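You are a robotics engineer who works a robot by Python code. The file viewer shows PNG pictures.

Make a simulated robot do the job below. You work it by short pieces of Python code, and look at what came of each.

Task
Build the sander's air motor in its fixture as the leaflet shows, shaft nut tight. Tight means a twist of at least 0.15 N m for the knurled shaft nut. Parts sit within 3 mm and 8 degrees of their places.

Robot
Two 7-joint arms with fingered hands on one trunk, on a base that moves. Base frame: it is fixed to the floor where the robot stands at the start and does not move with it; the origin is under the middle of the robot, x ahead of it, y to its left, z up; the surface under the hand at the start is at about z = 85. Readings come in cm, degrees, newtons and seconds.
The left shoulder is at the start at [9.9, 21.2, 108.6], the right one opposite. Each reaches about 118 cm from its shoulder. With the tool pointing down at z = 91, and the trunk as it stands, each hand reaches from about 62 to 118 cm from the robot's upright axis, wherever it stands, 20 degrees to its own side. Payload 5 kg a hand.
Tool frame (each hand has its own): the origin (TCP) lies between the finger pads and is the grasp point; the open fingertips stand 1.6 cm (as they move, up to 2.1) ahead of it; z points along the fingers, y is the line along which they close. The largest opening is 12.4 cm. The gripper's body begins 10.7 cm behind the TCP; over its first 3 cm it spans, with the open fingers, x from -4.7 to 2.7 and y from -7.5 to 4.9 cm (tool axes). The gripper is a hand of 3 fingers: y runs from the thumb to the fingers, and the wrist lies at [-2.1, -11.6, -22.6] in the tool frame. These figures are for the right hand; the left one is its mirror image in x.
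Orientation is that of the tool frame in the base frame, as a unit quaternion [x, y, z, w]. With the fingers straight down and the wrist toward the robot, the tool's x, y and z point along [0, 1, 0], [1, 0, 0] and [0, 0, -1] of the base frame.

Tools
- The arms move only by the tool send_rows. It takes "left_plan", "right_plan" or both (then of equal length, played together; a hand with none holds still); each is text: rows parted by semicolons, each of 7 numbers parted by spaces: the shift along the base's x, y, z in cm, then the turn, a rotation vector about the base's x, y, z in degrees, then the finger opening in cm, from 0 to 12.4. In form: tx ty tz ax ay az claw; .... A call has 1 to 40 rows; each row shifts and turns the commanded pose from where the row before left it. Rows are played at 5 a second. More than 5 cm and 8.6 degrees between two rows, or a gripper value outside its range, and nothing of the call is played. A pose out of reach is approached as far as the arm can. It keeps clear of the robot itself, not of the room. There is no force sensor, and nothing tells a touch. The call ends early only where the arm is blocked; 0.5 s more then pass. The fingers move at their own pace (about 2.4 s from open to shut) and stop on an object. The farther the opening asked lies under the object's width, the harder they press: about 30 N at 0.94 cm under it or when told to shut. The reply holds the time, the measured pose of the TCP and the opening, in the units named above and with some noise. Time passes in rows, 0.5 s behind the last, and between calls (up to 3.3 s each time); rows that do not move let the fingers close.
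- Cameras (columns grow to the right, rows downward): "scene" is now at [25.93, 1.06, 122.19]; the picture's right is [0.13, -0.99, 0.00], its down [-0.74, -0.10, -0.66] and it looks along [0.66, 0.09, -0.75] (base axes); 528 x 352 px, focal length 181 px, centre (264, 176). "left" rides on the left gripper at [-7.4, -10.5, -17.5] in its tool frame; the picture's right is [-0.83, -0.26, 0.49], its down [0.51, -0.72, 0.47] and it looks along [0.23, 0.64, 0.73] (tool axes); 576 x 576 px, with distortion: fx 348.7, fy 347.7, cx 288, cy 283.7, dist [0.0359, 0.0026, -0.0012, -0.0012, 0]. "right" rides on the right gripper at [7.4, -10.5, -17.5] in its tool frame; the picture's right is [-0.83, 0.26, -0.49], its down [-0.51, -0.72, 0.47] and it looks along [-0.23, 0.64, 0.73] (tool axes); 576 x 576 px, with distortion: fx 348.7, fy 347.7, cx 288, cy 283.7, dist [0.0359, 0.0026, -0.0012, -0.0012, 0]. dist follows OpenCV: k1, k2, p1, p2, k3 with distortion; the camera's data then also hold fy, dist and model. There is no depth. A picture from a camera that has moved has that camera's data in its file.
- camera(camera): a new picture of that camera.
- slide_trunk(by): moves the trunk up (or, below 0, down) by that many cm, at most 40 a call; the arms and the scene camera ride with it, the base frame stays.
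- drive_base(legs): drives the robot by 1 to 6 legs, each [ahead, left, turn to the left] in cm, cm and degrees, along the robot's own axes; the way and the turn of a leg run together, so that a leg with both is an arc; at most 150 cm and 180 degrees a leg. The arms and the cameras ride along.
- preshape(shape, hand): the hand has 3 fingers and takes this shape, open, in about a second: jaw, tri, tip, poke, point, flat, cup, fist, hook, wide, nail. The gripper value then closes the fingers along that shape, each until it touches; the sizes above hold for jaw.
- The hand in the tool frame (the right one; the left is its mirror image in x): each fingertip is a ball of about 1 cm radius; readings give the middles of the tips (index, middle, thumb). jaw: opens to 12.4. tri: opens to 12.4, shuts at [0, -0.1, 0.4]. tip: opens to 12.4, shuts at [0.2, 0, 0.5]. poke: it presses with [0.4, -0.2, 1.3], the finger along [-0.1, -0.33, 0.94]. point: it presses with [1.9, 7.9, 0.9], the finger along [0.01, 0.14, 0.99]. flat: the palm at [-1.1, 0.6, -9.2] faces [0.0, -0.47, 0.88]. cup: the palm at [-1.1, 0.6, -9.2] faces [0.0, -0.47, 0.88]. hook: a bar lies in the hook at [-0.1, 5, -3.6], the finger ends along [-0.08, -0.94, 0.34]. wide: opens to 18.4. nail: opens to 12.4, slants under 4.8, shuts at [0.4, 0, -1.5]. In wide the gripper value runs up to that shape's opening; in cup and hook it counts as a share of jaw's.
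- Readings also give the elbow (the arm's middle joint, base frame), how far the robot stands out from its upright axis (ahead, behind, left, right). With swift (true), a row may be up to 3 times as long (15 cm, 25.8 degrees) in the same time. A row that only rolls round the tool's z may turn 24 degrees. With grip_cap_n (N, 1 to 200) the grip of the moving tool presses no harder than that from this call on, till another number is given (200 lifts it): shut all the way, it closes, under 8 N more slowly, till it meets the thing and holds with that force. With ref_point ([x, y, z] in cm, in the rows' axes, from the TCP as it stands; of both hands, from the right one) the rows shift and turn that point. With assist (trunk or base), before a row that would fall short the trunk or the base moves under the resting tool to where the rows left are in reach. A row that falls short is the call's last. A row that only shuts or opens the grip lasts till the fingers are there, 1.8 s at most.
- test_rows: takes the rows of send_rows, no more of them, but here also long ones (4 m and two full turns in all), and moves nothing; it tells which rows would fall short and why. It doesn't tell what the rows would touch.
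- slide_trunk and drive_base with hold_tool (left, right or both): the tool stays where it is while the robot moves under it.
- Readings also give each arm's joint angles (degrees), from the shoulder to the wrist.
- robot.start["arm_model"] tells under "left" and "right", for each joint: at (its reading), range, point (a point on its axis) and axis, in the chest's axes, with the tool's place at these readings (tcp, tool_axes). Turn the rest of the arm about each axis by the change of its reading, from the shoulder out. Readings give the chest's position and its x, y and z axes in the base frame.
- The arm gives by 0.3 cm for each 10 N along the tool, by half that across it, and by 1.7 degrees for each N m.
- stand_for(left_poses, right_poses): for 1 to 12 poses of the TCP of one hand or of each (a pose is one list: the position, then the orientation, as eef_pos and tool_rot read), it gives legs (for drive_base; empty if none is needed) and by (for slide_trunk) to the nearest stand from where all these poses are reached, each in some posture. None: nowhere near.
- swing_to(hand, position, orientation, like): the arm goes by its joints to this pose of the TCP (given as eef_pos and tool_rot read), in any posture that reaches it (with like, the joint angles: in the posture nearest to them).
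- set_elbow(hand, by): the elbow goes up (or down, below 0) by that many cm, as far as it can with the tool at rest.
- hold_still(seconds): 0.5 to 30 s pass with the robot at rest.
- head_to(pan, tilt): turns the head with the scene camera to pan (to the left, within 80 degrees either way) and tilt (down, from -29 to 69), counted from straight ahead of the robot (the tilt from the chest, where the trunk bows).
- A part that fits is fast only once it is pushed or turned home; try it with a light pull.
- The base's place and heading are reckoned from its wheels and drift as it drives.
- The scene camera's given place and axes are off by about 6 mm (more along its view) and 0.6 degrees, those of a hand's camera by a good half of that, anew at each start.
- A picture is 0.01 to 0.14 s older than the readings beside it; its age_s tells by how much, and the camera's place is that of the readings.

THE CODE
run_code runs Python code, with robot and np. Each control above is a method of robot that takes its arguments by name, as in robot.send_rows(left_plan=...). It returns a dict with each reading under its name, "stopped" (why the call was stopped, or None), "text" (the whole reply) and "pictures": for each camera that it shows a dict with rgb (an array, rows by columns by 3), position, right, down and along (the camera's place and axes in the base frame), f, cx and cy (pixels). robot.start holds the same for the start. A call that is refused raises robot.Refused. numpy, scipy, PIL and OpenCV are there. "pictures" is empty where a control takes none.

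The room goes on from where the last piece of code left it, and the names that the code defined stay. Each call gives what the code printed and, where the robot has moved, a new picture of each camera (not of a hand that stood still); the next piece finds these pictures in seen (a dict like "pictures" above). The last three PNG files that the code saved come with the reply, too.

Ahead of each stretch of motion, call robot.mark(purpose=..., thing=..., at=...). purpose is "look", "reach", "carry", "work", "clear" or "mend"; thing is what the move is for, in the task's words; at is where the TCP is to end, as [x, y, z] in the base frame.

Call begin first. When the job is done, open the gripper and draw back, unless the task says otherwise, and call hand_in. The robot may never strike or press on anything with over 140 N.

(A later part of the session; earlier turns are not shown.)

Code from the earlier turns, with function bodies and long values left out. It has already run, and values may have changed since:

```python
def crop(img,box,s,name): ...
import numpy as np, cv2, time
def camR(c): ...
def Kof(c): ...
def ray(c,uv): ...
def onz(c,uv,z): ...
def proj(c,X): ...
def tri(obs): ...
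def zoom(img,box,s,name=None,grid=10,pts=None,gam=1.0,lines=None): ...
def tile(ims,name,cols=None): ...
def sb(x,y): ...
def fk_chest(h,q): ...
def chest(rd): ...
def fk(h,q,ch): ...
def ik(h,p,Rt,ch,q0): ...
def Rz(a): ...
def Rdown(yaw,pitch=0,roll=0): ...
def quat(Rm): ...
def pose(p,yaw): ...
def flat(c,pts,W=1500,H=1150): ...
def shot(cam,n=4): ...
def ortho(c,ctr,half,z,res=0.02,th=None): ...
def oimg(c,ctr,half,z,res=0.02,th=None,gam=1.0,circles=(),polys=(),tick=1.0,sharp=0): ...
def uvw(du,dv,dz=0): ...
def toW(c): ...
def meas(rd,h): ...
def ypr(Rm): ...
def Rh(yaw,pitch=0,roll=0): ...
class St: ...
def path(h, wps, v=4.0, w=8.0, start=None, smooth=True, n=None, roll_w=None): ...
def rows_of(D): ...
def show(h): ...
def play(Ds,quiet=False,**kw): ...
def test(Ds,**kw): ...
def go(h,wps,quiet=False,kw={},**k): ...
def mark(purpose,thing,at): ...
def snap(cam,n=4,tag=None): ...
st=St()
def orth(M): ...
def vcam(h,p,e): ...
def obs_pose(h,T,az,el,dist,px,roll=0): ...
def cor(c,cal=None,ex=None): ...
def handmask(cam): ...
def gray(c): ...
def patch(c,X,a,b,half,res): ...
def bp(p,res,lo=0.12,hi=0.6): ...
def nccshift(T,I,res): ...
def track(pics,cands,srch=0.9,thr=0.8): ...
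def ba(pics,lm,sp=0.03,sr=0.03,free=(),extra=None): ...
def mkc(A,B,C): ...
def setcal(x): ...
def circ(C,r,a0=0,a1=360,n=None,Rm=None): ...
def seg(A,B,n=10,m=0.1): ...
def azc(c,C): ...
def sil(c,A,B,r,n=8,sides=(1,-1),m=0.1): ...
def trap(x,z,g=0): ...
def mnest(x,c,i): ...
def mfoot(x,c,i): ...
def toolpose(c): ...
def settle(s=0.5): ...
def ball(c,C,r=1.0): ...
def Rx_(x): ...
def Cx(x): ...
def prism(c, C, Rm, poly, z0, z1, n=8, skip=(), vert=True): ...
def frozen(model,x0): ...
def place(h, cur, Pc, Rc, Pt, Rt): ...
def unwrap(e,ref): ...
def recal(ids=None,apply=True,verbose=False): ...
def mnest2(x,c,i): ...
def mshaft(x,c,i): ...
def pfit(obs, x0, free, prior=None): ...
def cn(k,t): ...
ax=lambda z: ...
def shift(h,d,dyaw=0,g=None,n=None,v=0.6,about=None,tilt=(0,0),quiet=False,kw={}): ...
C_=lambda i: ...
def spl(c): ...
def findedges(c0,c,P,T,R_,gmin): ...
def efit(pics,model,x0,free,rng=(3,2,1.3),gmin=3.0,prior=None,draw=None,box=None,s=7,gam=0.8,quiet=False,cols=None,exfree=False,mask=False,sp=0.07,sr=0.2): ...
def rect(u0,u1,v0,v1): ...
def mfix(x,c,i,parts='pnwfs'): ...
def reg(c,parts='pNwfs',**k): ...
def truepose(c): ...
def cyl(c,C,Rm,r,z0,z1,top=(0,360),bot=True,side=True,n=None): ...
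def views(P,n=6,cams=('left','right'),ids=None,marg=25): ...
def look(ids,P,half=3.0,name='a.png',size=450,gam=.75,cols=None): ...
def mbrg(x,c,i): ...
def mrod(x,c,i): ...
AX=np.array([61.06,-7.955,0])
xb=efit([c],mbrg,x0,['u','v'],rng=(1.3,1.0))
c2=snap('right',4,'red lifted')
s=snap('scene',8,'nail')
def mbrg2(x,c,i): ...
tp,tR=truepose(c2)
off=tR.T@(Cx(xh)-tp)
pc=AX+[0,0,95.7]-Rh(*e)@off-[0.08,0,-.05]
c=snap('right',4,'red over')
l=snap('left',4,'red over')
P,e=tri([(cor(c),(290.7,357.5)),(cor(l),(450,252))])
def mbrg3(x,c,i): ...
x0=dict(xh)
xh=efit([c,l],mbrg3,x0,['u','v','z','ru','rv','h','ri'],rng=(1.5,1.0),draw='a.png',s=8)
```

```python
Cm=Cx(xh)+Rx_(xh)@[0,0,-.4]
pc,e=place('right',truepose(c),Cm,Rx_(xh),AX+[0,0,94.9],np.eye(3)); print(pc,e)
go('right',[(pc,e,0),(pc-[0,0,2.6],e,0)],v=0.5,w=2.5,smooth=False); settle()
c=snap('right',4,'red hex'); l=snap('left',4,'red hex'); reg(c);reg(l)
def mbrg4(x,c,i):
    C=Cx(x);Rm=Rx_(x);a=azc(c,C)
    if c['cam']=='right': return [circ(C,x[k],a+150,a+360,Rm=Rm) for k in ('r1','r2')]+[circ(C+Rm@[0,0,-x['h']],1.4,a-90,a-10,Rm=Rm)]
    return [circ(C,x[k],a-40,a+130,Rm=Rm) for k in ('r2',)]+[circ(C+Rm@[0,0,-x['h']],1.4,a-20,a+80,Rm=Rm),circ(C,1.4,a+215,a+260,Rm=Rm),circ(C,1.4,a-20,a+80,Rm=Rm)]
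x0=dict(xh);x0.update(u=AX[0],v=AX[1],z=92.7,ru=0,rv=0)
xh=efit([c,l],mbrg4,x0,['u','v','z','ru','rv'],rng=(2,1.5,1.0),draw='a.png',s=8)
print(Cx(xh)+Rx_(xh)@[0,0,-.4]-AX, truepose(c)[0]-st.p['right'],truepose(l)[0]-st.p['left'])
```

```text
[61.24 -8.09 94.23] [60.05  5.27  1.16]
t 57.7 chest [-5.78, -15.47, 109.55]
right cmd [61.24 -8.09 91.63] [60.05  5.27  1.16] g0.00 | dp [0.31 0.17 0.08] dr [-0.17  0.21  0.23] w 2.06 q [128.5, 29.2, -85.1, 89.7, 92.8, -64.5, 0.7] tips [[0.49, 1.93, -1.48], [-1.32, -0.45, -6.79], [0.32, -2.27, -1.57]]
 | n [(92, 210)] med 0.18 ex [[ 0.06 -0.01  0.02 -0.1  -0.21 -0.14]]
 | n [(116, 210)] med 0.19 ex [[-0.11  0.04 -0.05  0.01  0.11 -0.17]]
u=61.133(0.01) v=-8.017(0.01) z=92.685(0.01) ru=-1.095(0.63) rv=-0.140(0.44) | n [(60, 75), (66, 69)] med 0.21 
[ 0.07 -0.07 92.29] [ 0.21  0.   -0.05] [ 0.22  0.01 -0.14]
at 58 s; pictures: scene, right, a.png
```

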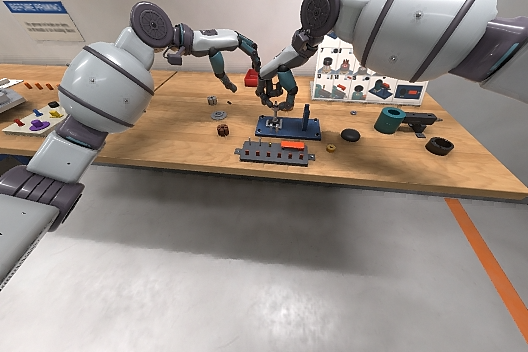

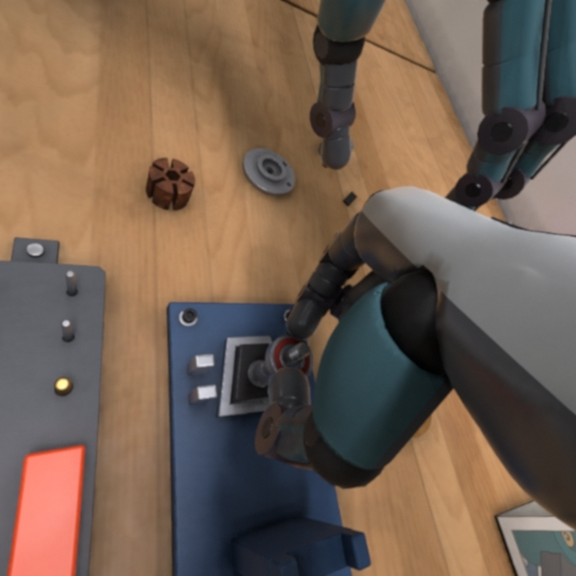

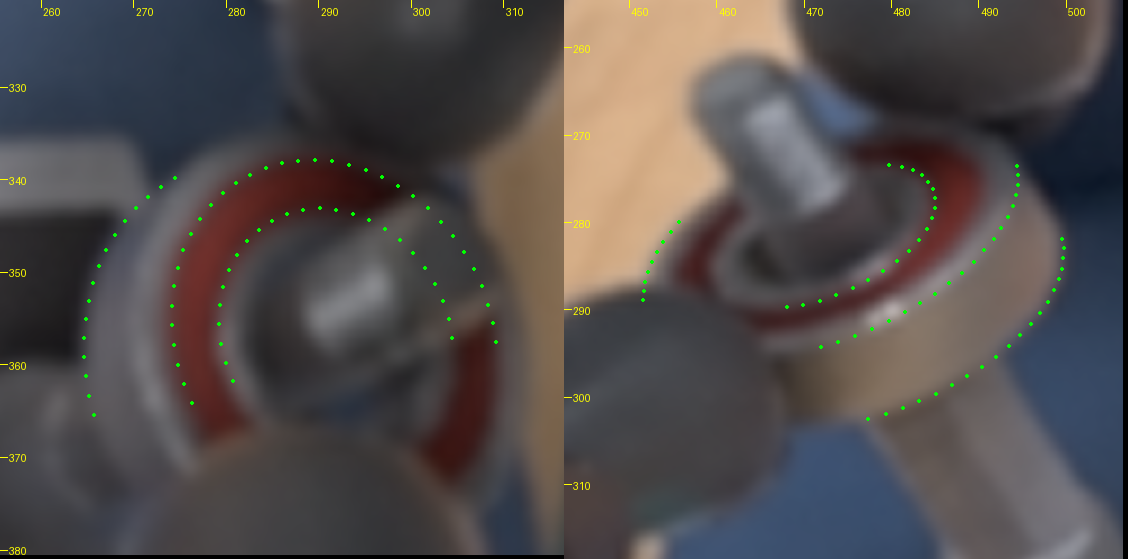

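```python
p0=st.p['right'].copy()
go('right',[(p0+[-.07,.07,-.1],None,0),(p0+[-.07,.07,-3.8],None,0)],v=0.35,smooth=False); 
c=snap('right',4,'red down'); l=snap('left',4,'red down'); reg(c);reg(l)
x0=dict(xh);x0.update(u=AX[0],v=AX[1],z=88.88,ru=0,rv=0)
xh=efit([c,l],mbrg4,x0,['u','v','z','ru','rv'],rng=(2,1.5,1.0),draw='a.png',s=8)
print(Cx(xh)+Rx_(xh)@[0,0,-.4]-AX, truepose(c)[0]-st.p['right'],truepose(l)[0]-st.p['left'])
```

```text
t 60.8 chest [-5.73, -15.43, 109.74]
right cmd [61.17 -8.02 87.83] [60.05  5.27  1.16] g0.00 | dp [0.02 0.06 0.05] dr [-0.17  0.2   0.12] w 2.06 q [126.1, 29.5, -86.4, 90.5, 90.7, -62.0, 1.0] tips [[0.51, 1.87, -1.38], [-1.37, -0.39, -6.88], [0.32, -2.31, -1.72]]
 | n [(82, 210)] med 0.22 ex [[ 0.02  0.03  0.01  0.11 -0.   -0.08]]
 | n [(111, 210)] med 0.23 ex [[-0.14  0.   -0.08  0.    0.07 -0.06]]
u=60.981(0.01) v=-7.929(0.01) z=88.924(0.01) ru=-2.051(0.71) rv=-1.312(0.50) | n [(53, 75), (64, 69)] med 0.13 
[-0.07  0.01 88.52] [ 0.09 -0.04  0.02] [ 0.21 -0.01 -0.16]
at 61 s; pictures: scene, right, a.png
```

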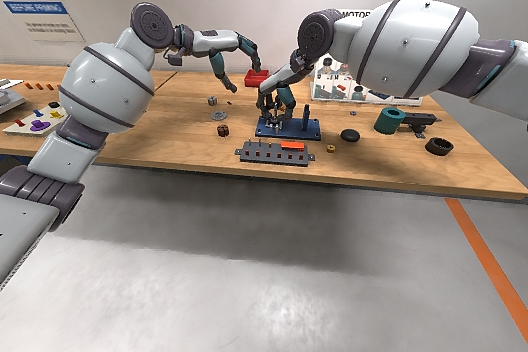

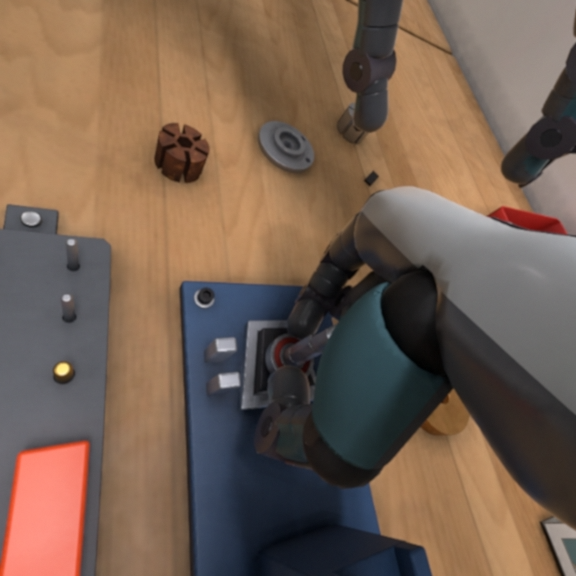

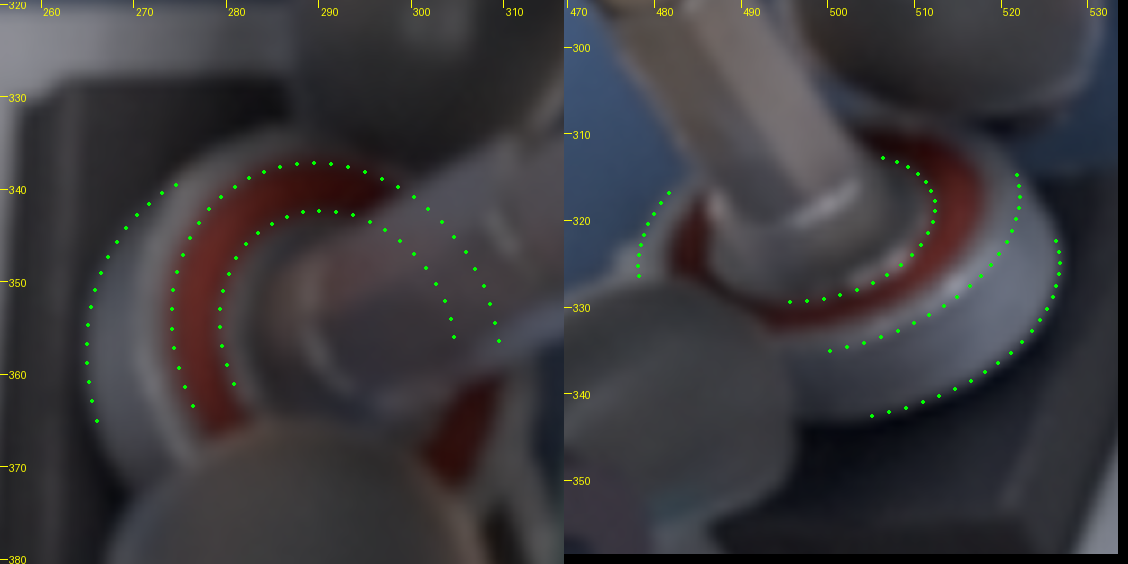

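```python
lib11=r'''
def handsph(h,p,e,w,shape='jaw'):
    n=shape=='nail'
    L=[((0,-1-w/2,-1.6 if n else .4),1.1),((0,-(3.2 if n else 1.4)-w/2,-2.7 if n else -2),1.3),((-.2,-(4 if n else 2.7)-w/3,-4.7),1.5),((-.3,-(5 if n else 4)-w/5,-7),1.8),((-.5,-5,-12),2.5),((-1,-2,-14),3.5),((-2.1,-11.6,-22.6),5),((7.4,-10.5,-17.5),3),((-1.5,-7,-18),3.5)]
    for s in (1.2,-1.5):
        L+=[((s,1+w/2,-1.5 if n else .5),1.),((s,(2.8 if n else 1.7)+w/2,-3 if n else -2),1.2),((s,(4 if n else 3)+w/2.6,-5),1.2),((s,3.5+w/4,-7.5),1.3),((s,3+w/8,-10.5),1.5)]
    Pn=np.array([l[0] for l in L],float)
    if h=='left': Pn[:,0]*=-1
    return np.array(p)+Pn@Rh(*(list(np.atleast_1d(e))+[0,0])[:3]).T,np.array([l[1] for l in L])
def gap(A,B): return (np.linalg.norm(A[0][:,None]-B[0][None],axis=2)-A[1][:,None]-B[1][None]).min().round(1)
def gaps(Dl,Dr,sl='jaw',sr='nail'):
    N=max(len(Dl),len(Dr));return [float(gap(handsph('left',*(lambda k:(k[:3],k[3:6],k[6]))(Dl[min(i,len(Dl)-1)]),sl),handsph('right',*(lambda k:(k[:3],k[3:6],k[6]))(Dr[min(i,len(Dr)-1)]),sr))) for i in range(N)]
def delay(D,n): return np.vstack([D[:1]]*n+[D])
def cat(*Ds): return np.vstack([Ds[0]]+[D[1:] for D in Ds[1:]])
def endof(D): return (D[-1][:3],D[-1][3:6],D[-1][6])
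'''
open('lib11.py','w').write(lib11); exec(lib11)
ctr=tri([(C_(5),(370.4,337.7)),(C_(3),(409,243.7)),(C_(0),(107,266.6))]);h1=tri([(C_(5),(359.6,354.2)),(C_(3),(398.2,253.6)),(C_(0),(92.4,255.3))]);h2=tri([(C_(5),(382.3,344)),(C_(3),(414.7,251.6)),(C_(0),(89.2,272.4))])
print(ctr,h1,h2)
for q in (h1,h2): d=q[0]-ctr[0]; print(np.hypot(*d[:2]),np.degrees(np.arctan2(d[1],d[0])))
pR,eR=obs_pose('right',AX+[0,0,89],35,38,33,(110,330),0); print(pR,eR)
for pl,el in [((74.9,-11,86.7),-112),((61,-8,90),-50),((61,-8,96),-50),((68,-9,97),-80)]:
    print(gap(handsph('left',pl,el,7),handsph('right',pR,eR,3.6,'nail')))
```

```text
(array([ 75.32, -11.12,  86.34]), [0.02, 0.03, 0.02]) (array([75.77, -8.79, 86.35]), [0.04, 0.06, 0.03]) (array([73.29, -9.91, 86.31]), [0.03, 0.03, 0.01])
2.3738534175374277 78.98634031682771
2.35891587177839 149.19337566451173
[ 59.34 -20.86 100.16] [ 32.3  -30.62  -4.55]
11.7
5.4
3.9
5.6
at 61 s; pictures: none, as the robot has not moved
```

```python
p0=st.p['right'].copy()
go('right',[(p0+[.03,0,-.25],None,0)],n=2,quiet=True)
mark('clear','red bearing',pR)
go('right',[(None,None,3.6)],n=1,quiet=True)
Dr=path('right',[(p0+[0,0,3],None,3.6),(p0+[0,-.2,8.3],(58,0,0),3.6),((60.5,-13,98.8),(48,-12,-2),3.6),(pR,eR,3.6)],v=2.4,w=6)
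BP=ctr[0].copy(); eL=np.array([-114.,0,0]); pl=BP-Rh(*eL)@[0.38,0.1,0]; pl[2]=91.5; pl-=[0.2,0,-.2]
Dl=delay(path('left',[((74,-3,97),(-85,-12,2),8),(pl,eL,8)],v=2.5,w=6.5),9)
print(gaps(Dl,Dr)); print(test({'left':Dl,'right':Dr}))
mark('reach','brass end plate',pl)
play({'left':Dl,'right':Dr}); settle()
c=snap('right',4,'obs brass'); l=snap('left',4,'brass hover'); reg(c);reg(l)
look([l],BP,5,'a.png',700);look([c],AX+[0,0,89],5,'b.png',700)
```

```text
[3.9, 3.6, 3.4, 3.3, 2.8, 3.9, 6.0, 8.0, 10.1, 12.1, 13.9, 15.1, 15.4, 14.8, 14.2, 13.9, 13.0, 12.0, 11.1, 10.5, 10.0, 9.7]
every row is in reach
left fingertips at the last pose, as now bent (base frame): [[73.1, 10.7, 91.0], [75.4, 10.6, 91.0], [74.6, 20.2, 91.1]]
right fingertips at the last pose, as now bent (base frame): [[63.6, 2.5, 102.8], [61.5, -2.4, 105.0], [60.6, -1.5, 100.0]]
t 67.8 chest [-5.68, -15.34, 109.45]
left cmd [ 74.81 -10.87  91.7 ] [-114.    0.    0.] g8.00 | dp [ 0.28 -0.21 -0.12] dr [-0.15 -0.06 -0.01] w 8.03 q [122.3, 3.1, -50.6, 25.0, 90.1, -103.7, -88.9] tips [[-0.79, 4.91, 0.59], [1.5, 4.98, 0.59], [-0.03, -5.04, 0.4]]
right cmd [ 59.34 -20.86 100.16] [ 32.3  -30.62  -4.55] g3.60 | dp [ 0.07 -0.    0.  ] dr [-0.14  0.07 -0.09] w 3.56 q [123.3, 55.7, -78.9, 122.3, 43.1, -48.4, 50.9] tips [[0.37, 2.82, -1.43], [-1.27, -0.58, -5.75], [0.36, -2.91, -1.69]]
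 | n [(169, 210)] med 0.21 ex [[-0.05  0.04 -0.   -0.05 -0.02 -0.13]]
 | n [(18, 210)] med 0.23 ex [[ 0.   -0.01  0.   -0.03 -0.02  0.03]]
at 68 s; pictures: scene, right, left, a.png, b.png
```

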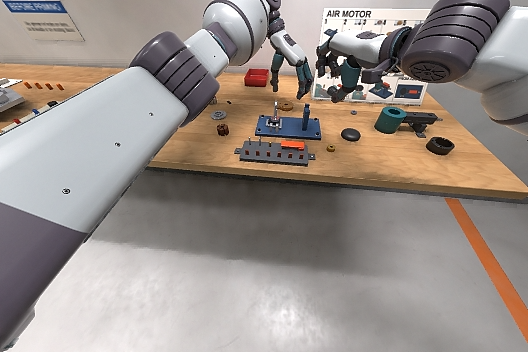

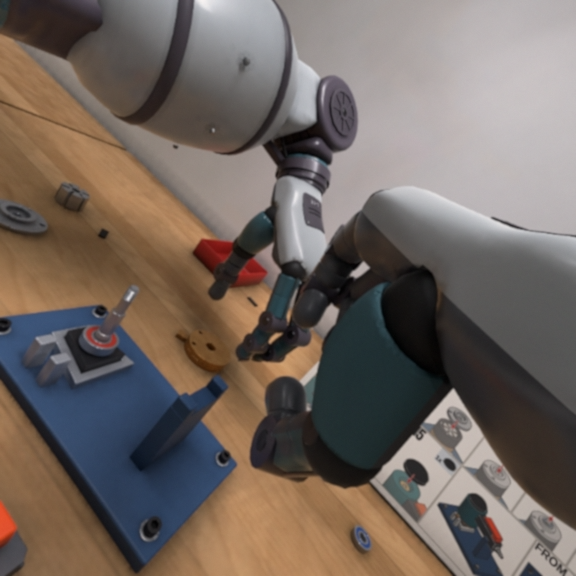

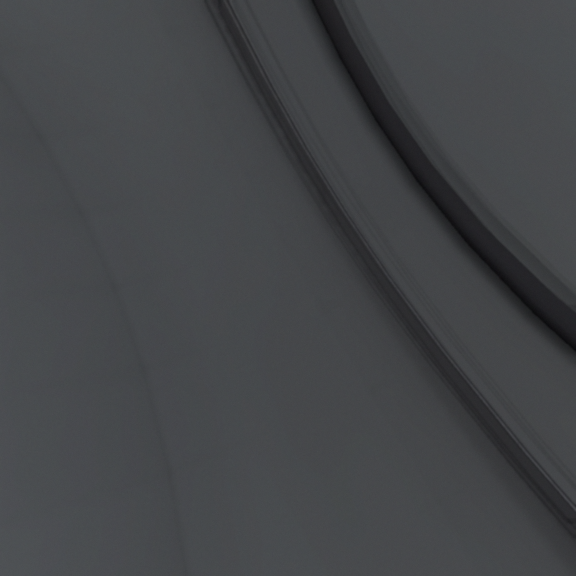

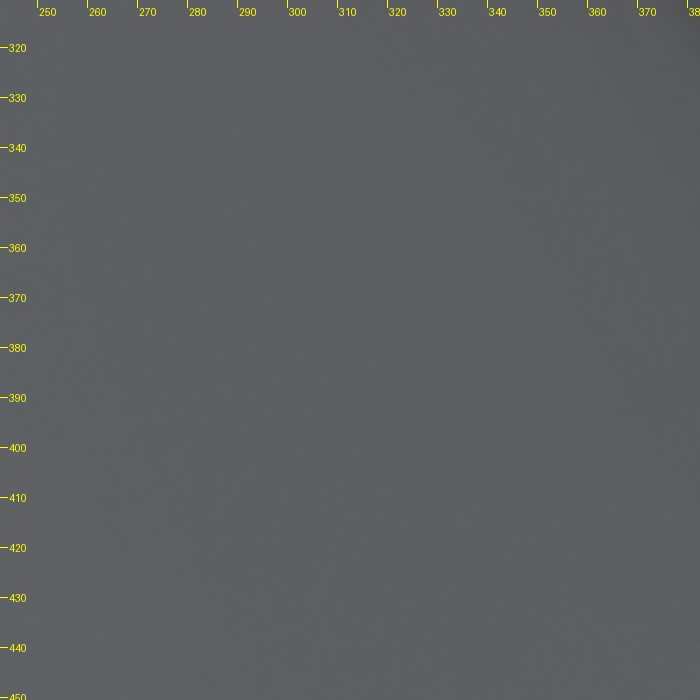

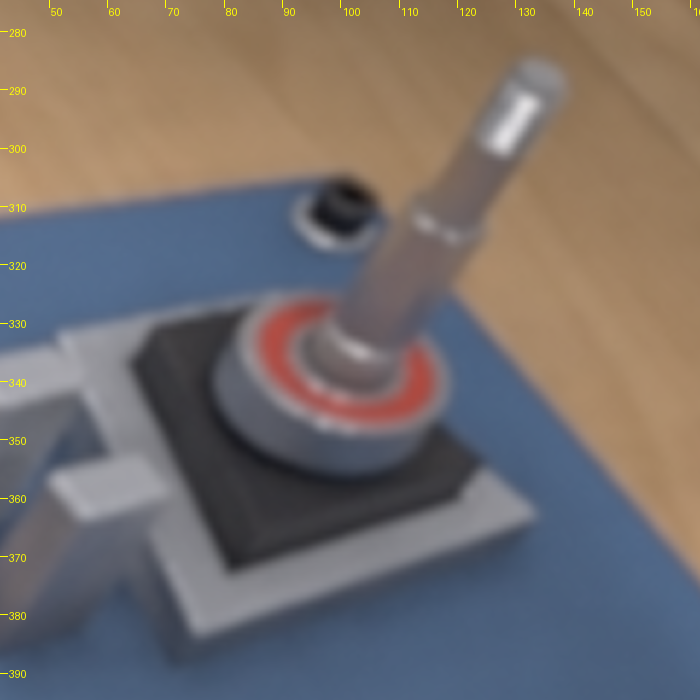

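```python
l.pop('ex',None)
tp,tR=toolpose(l); print(tp-st.p['left'])
T=[tp+tR@t for t in l['tips']]
def mbrass(x,c,i):
    C=Cx(x);Rm=Rx_(x);E=cyl(c,C,Rm,x['r'],-x['h'],0,bot=x.get('bot',True),side=False)+[circ(C,x['ri'],Rm=Rm)]
    for s in (-1,1): E.append(circ(C+Rm@Rz(s*35)@[x['rp'],0,0],x['rh'],n=10,Rm=Rm))
    return E
XB=efit([c,st.pics[5],st.pics[3],st.pics[0]],mbrass,dict(u=BP[0],v=BP[1],z=86.33,a=114.1,r=2.85,h=1.27,ri=.65,rp=2.37,rh=.22),['u','v','z','a','r','h','ri','rp','rh'],rng=(2,1.3),draw='b.png',s=5,gmin=2)
zoom(c,(165,260,305,390),6,'a.png',lines=[ball(cor(c),t) for t in T],gam=.7)
```

```text
[ 0.25 -0.11 -0.23]
u=75.341(0.01) v=-11.120(0.00) z=86.274(0.00) a=113.763(0.28) r=2.885(0.00) h=1.196(0.01) ri=0.611(0.01) rp=2.367(0.01) rh=0.221(0.01) | n [(250, 265), (258, 265), (257, 265), (265, 265)] med 0.15
at 68 s; pictures: b.png, a.png
```

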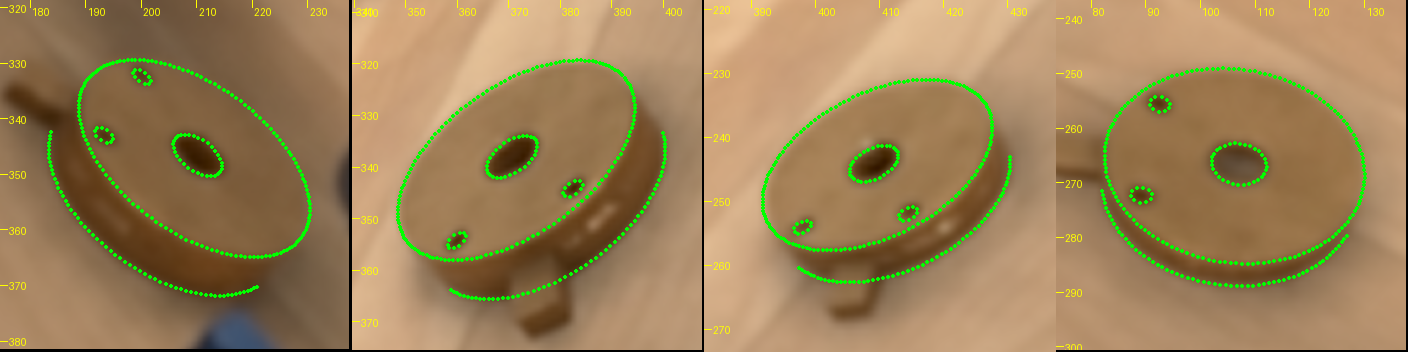

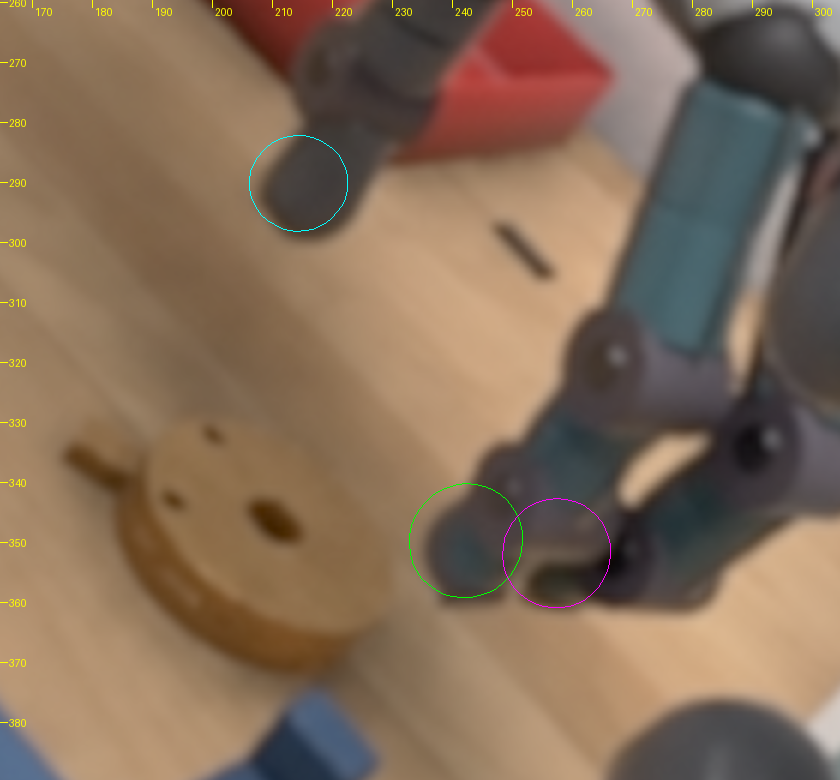

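```python
go('left',[((74.77,-10.7,87.02),None,7.0)],v=1.2)
go('left',[(None,None,0)],n=1,kw=dict(grip_cap_n=18)); settle(); show('left')
c=snap('right',4,'brass gripped'); reg(c,quiet=True)
efit([c],mbrass,XB,['u','v','a'],rng=(2,1.3),gmin=2)
zoom(c,(165,295,275,395),7,'a.png',gam=.7)
```

```text
t 70.0 chest [-5.67, -15.35, 109.45]
left cmd [ 74.77 -10.7   87.02] [-114.    0.    0.] g7.00 | dp [ 0.3  -0.23 -0.21] dr [-0.15 -0.06 -0.01] w 7.08 q [118.8, 3.9, -50.2, 26.8, 88.8, -101.7, -89.9] tips [[-0.79, 4.53, 0.48], [1.46, 4.4, 0.49], [0.05, -4.63, 0.49]]
t 71.3 chest [-5.67, -15.34, 109.45]
left cmd [ 74.77 -10.7   87.02] [-114.    0.    0.] g0.00 | dp [ 0.29 -0.21 -0.22] dr [-0.15 -0.06 -0.01] w 4.98 q [118.8, 3.9, -50.3, 26.9, 88.8, -101.7, -89.8] tips [[-0.93, 3.44, 0.51], [1.53, 3.38, 0.56], [-0.04, -3.68, 0.36]]
left cmd [ 74.77 -10.7   87.02] [-114.    0.    0.] g0.00 | dp [ 0.28 -0.24 -0.2 ] dr [-0.04 -0.11 -0.01] w 4.88 q [118.8, 3.9, -50.3, 27.0, 88.8, -101.7, -89.8] tips [[-0.89, 3.26, 0.51], [1.53, 3.49, 0.57], [0.02, -3.74, 0.36]]
u=75.339(0.01) v=-11.121(0.01) a=112.773(0.61) | n [(204, 264)] med 0.2
at 72 s; pictures: scene, left, a.png
```

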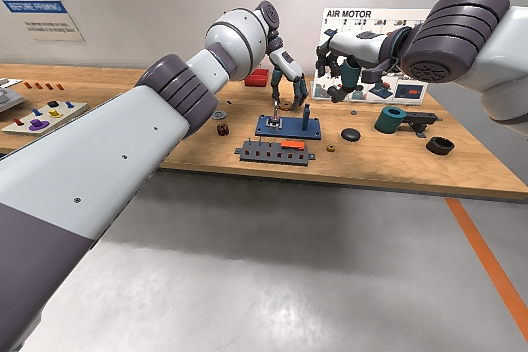

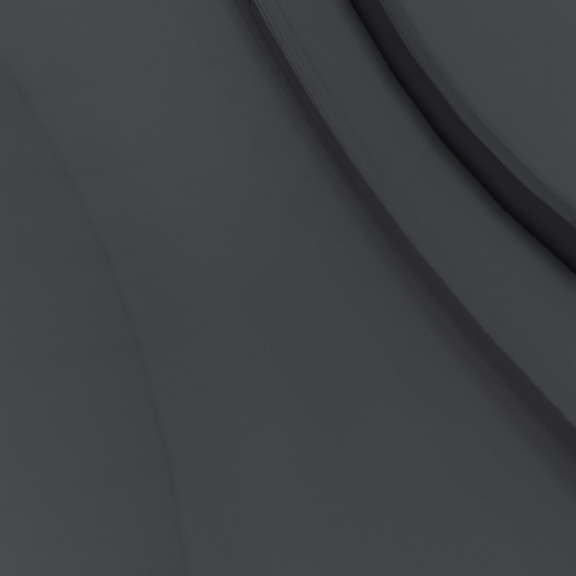

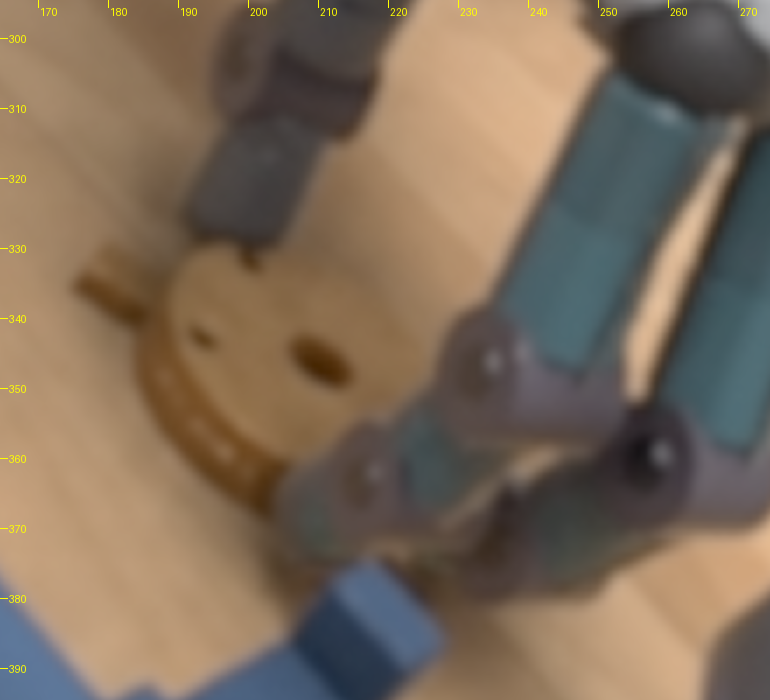

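```python
mark('carry','brass end plate',AX+[0,0,89.7])
go('left',[((74.7,-10.7,90),None,0),((70,-9.7,97),(-88,0,0),0),((61.3,-8.2,97.6),(-50,0,0),0),((60.54,-8.14,96.95),(-47.1,0,0),0)],v=2.2,w=7); settle()
c=snap('right',4,'brass over'); l=snap('left',4,'brass over'); reg(c);reg(l)
look([l,c],AX+[0,0,95.5],5.5,'a.png',700)
```

```text
t 74.9 chest [-5.67, -15.26, 109.48]
left cmd [60.54 -8.14 96.95] [-47.1   0.    0. ] g0.00 | dp [ 0.41 -0.11 -0.2 ] dr [-0.02  0.11 -0.13] w 3.62 q [107.5, 32.6, -49.5, 99.7, 71.1, -84.9, 9.1] tips [[-0.9, 2.68, 0.46], [1.64, 2.79, 0.46], [0.03, -3.03, 0.31]]
 | n [(170, 210)] med 0.2 ex [[-0.06  0.04 -0.02 -0.08 -0.08 -0.09]]
 | n [(150, 210)] med 0.2 ex [[-0.1   0.09  0.07  0.05 -0.03 -0.07]]
at 75 s; pictures: scene, left, a.png
```

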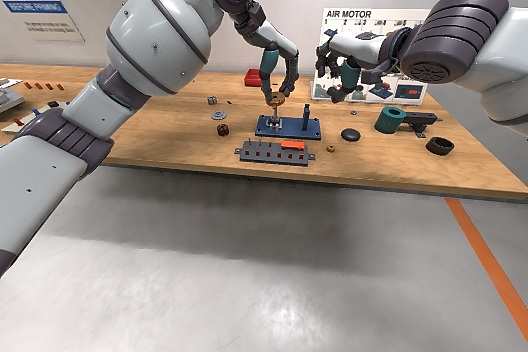

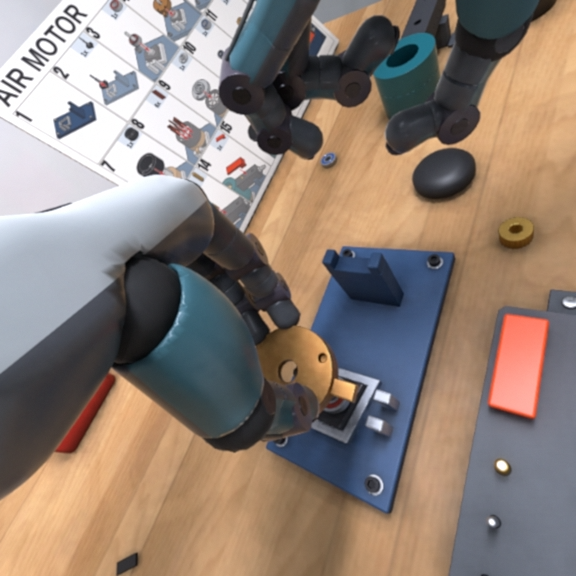

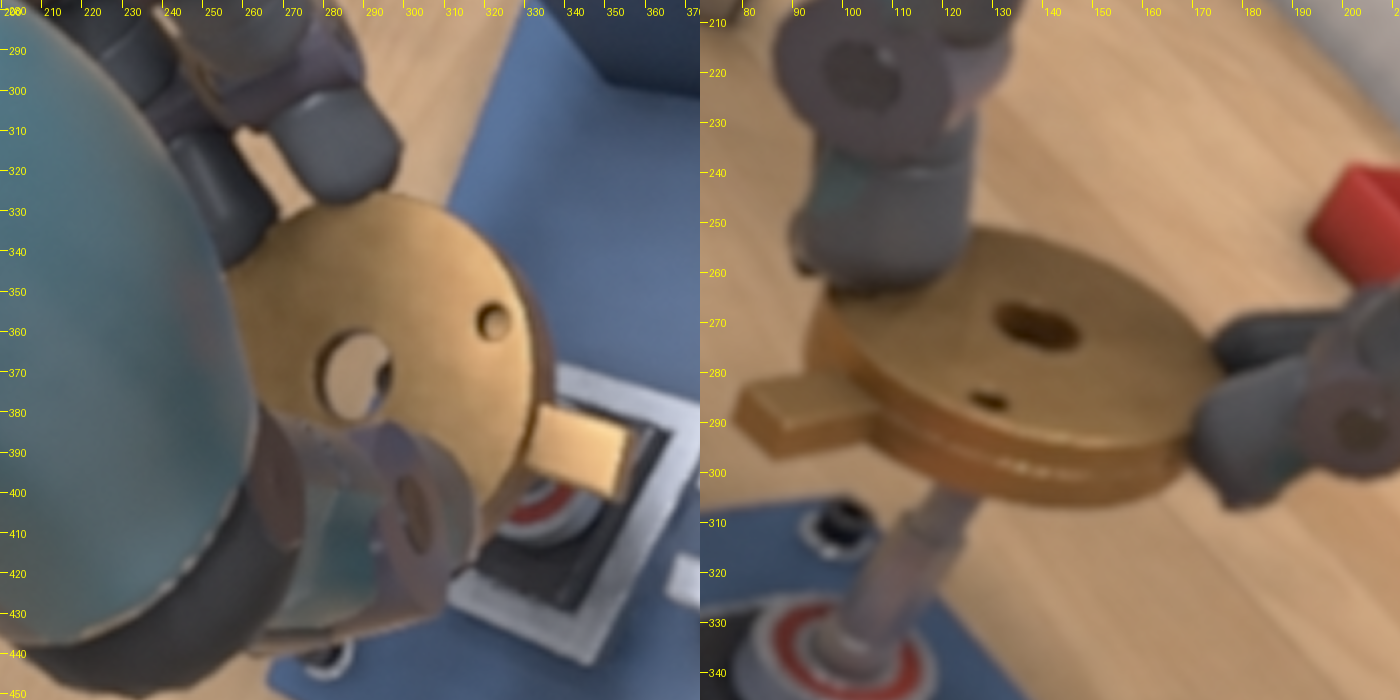

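```python
bp_=lambda q:(lambda x:Cx(x)+Rx_(x)@np.array(q(x) if callable(q) else q,float))
hole=lambda s:bp_(lambda x:Rz(s*35)@[2.367,0,0])
obs=[(l,bp_((0,0,0)),(287.5,371)),(c,bp_((0,0,0)),(139,270.6)),(l,hole(1),(322.5,357.6)),(c,hole(1),(129.3,286)),
 (l,bp_(lambda x:(x['tl'],.5,-x['tz'])),(355.7,384)),(l,bp_(lambda x:(x['tl'],-.5,-x['tz'])),(351,401)),(c,bp_(lambda x:(x['tl'],.5,-x['tz'])),(88.5,291.5)),(c,bp_(lambda x:(x['tl'],-.5,-x['tz'])),(80.5,283))]
x0=dict(XB);x0.update(u=61,v=-8,z=96,a=180,ru=0,rv=0,tl=4.2,tz=.6)
y=pfit(obs,x0,['u','v','z','a','ru','rv','tl','tz'])
def mbrass2(x,c,i):
    C=Cx(x);Rm=Rx_(x);E=[circ(C,x['ri'],Rm=Rm),circ(C+Rm@Rz(35)@[x['rp'],0,0],x['rh'],n=10,Rm=Rm)]
    W=lambda *q:C+Rm@np.array(q)
    E+=[seg(W(3.1,s*x['tw'],-x['tz']),W(x['tl'],s*x['tw'],-x['tz']),6) for s in (1,-1)]+[seg(W(x['tl'],-.5,-x['tz']),W(x['tl'],.5,-x['tz']),5)]
    if c['cam']=='left': E+=[circ(C,x['r'],-20,100,Rm=Rm),circ(C+Rm@[0,0,-x['h']],x['r'],15,70,Rm=Rm)]
    else: E+=[circ(C,x['r'],-15,95,Rm=Rm),circ(C,x['r'],170,270,Rm=Rm),circ(C+Rm@[0,0,-x['h']],x['r'],15,100,Rm=Rm)]
    return E
y['tw']=.5
xh=efit([l,c],mbrass2,y,['u','v','z','a','ru','rv','tl','tz','tw'],rng=(2,1.3),draw='a.png',s=8,gmin=2)
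tp,tR=truepose(l); print(tp-st.p['left']); print([Rx_(xh).T@(tp+tR@t-Cx(xh)) for t in l['tips']])
```

```text
pfit u=60.735 v=-7.644 z=95.791 a=181.253 ru=-4.973 rv=-8.416 tl=4.113 tz=0.647 res [-0.3 -0.5 -0.4  0.1 -0.2 -0.1 -0.5 -0.   0.  -0.   0.1  0.3  0.9  0.3 -0.6 -0.2]
u=60.803(0.01) v=-7.644(0.01) z=95.730(0.00) a=181.368(0.15) ru=-5.585(0.18) rv=-7.842(0.14) tl=4.169(0.01) tz=0.599(0.02) tw=0.464(0.01) | n [(128, 131), (173, 180)] med 0.14 
[ 0.3  -0.01 -0.07]
[array([-1.17,  3.16,  0.22]), array([-3.15,  1.56,  0.1 ]), array([ 1.81, -1.69,  1.27])]
at 75 s; pictures: a.png
```

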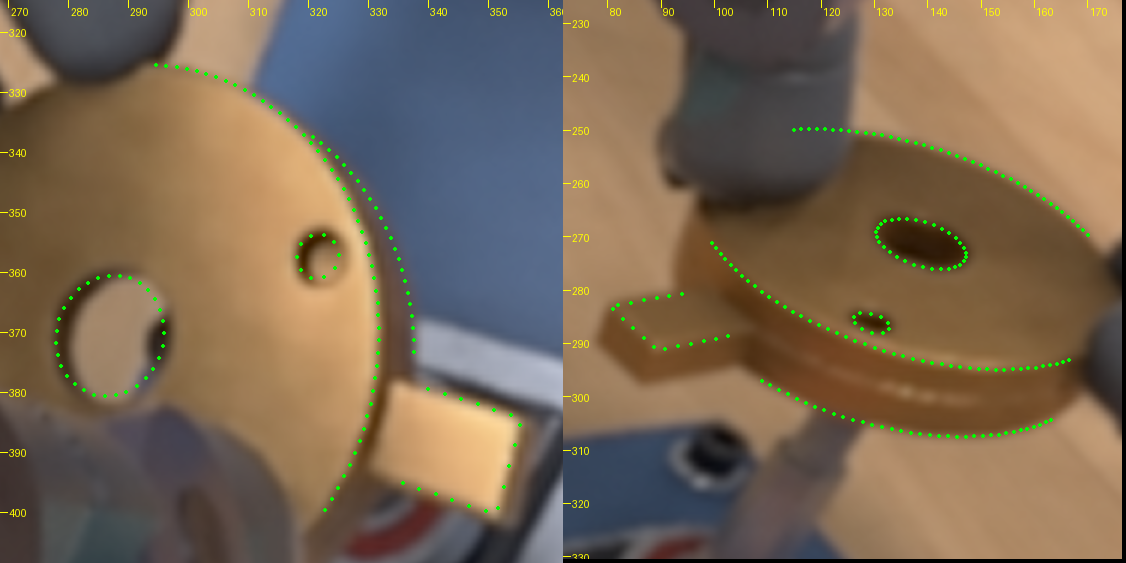

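```python
T=[tp+tR@t for t in l['tips']]
c3=snap('right',4); l3=snap('left',4); print(np.abs(c3['rgb']-c['rgb'])[230:320,70:200].mean(),np.abs(l3['rgb']-l['rgb'])[300:420,250:360].mean())
tile([zoom(l,(225,290,365,440),6,lines=[ball(cor(l),t) for t in T],gam=.6),zoom(c,(70,195,215,345),6,lines=[ball(cor(c),t) for t in T],gam=.6)],'a.png')
```

```text
5.637201 1.783952
at 75 s; pictures: a.png
```

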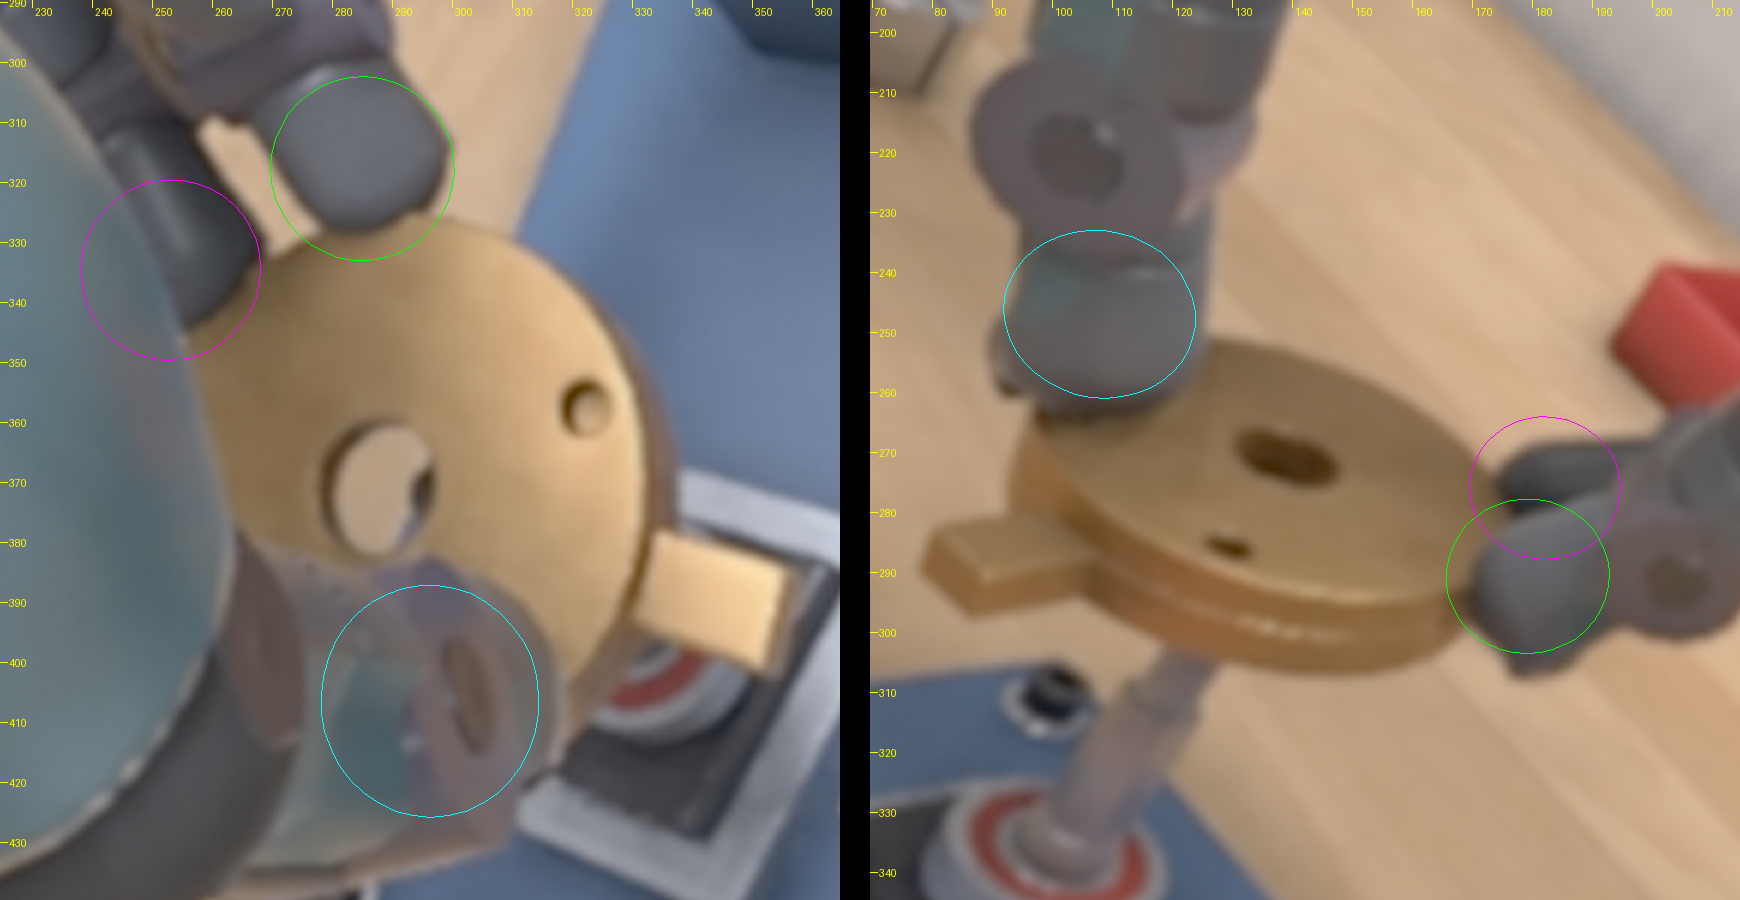

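```python
Ch=Cx(xh)+Rx_(xh)@[0,0,-.2]; cur=truepose(l)
p1,e1=place('left',cur,Ch,Rx_(xh),AX+[0,0,95.3],Rx_(xh))
p2,e2=place('left',cur,Ch,Rx_(xh),AX+[0,0,92.3],Rz(180.2)); print(p1,e1,p2,e2)
go('left',[(p1,e1,0),(p2,e2,0)],v=0.45,w=2.5,smooth=False); settle(); show('left')
c=snap('right',4,'brass hex'); l=snap('left',4,'brass hex'); reg(c);reg(l)
x0=dict(xh);x0.update(u=AX[0],v=AX[1],z=92.5,ru=0,rv=0,a=180.2)
xh=efit([l,c],mbrass2,x0,['u','v','z','a','ru','rv'],rng=(4,2,1.3),draw='a.png',s=8,gmin=2)
```

```text
[60.77 -8.43 96.72] [-47.1   0.    0. ] [60.94 -8.56 93.65] [-48.43   9.43  -1.96]
t 77.6 chest [-5.68, -15.27, 109.46]
left cmd [60.94 -8.56 93.65] [-48.43   9.43  -1.96] g0.00 | dp [ 0.25 -0.15 -0.15] dr [ 0.11  0.08 -0.26] w 3.59 q [109.1, 29.1, -53.0, 93.0, 73.1, -90.8, 6.9] tips [[-0.9, 2.68, 0.46], [1.63, 2.81, 0.5], [0.03, -3.03, 0.31]]
left cmd [60.94 -8.56 93.65] [-48.43   9.43  -1.96] g0.00 | dp [ 0.27 -0.14 -0.18] dr [-0.    0.05 -0.25] w 3.59 q [109.0, 29.1, -53.0, 93.0, 73.0, -90.7, 6.9] tips [[-0.9, 2.68, 0.46], [1.63, 2.81, 0.5], [0.03, -3.03, 0.31]]
 | n [(157, 210)] med 0.26 ex [[-0.05  0.04 -0.01 -0.04 -0.04 -0.14]]
 | n [(138, 210)] med 0.18 ex [[-0.1   0.03  0.15  0.   -0.08 -0.14]]
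u=61.059(0.00) v=-7.893(0.00) z=92.508(0.01) a=179.486(0.15) ru=-0.007(0.17) rv=0.520(0.12) | n [(128, 131), (172, 180)] med 0.14
at 78 s; pictures: scene, left, a.png
```

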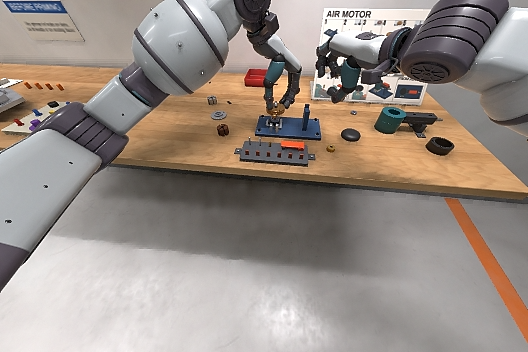

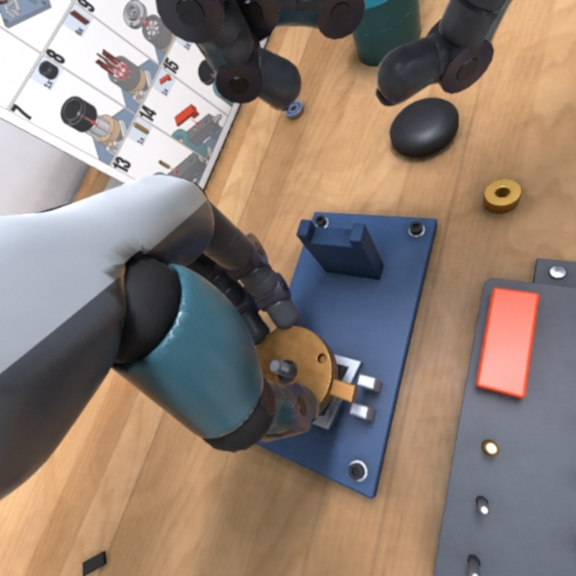

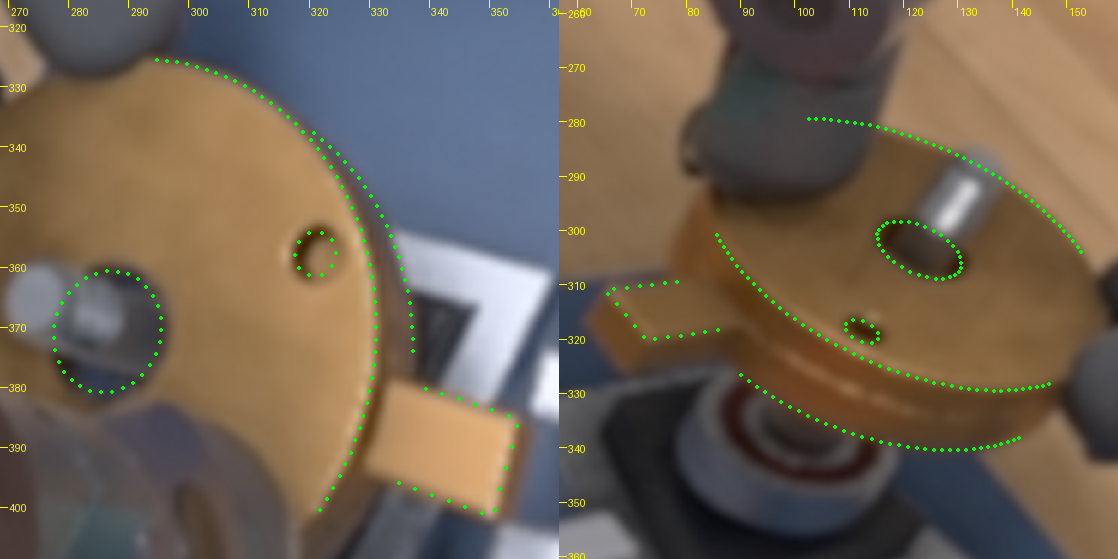

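```python
def bring(h,pic,x,Pt,at,dz_first=0.1,v=0.4,g=0,level=True,quiet=False):
    cur=truepose(pic); Rt=Rz(at) if level else Rz(at-x['a'])@Rx_(x)
    Pt=np.array(Pt,float)
    p1,e1=place(h,cur,Cx(x),Rx_(x),np.array([Pt[0],Pt[1],x['z']-dz_first]),Rt); e1=unwrap(e1,st.e[h][0])
    p2=p1+[0,0,Pt[2]-(x['z']-dz_first)]
    D1=path(h,[(p1,e1,g)],v=0.5,w=3,smooth=False); D2=path(h,[(p2,e1,g)],v=v,smooth=False,start=endof(D1))
    return play({h:cat(D1,D2)},quiet)
bring('left',l,xh,AX+[0,0,90.25],180.2,v=.35)
c=snap('right',4,'brass fork'); l=snap('left',4,'brass fork'); reg(c,'pws');reg(l,'pws')
x0=dict(xh);x0.update(u=AX[0],v=AX[1],z=90.25,ru=0,rv=0,a=180.2)
xh=efit([l,c],mbrass2,x0,['u','v','z','a','ru','rv'],rng=(3,2,1.3),draw='a.png',s=8,gmin=2)
```

```text
t 80.6 chest [-5.69, -15.27, 109.46]
left cmd [60.94 -8.62 91.39] [-47.65   9.09  -1.56] g0.00 | dp [ 0.24 -0.16 -0.15] dr [0.14 0.06 0.12] w 3.59 q [107.2, 29.6, -53.5, 94.3, 71.1, -89.2, 7.9] tips [[-0.9, 2.68, 0.46], [1.63, 2.81, 0.5], [0.03, -3.03, 0.31]]
 | n [(99, 154)] med 0.19 ex [[-0.06  0.03 -0.02 -0.03 -0.07 -0.11]]
 | n [(89, 154)] med 0.28 ex [[ 0.08 -0.15 -0.17 -0.12 -0.16 -0.12]]
u=60.993(0.01) v=-8.024(0.01) z=90.212(0.01) a=179.327(0.17) ru=-0.203(0.20) rv=-0.230(0.14) | n [(112, 131), (160, 180)] med 0.23
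at 81 s; pictures: scene, left, a.png
```

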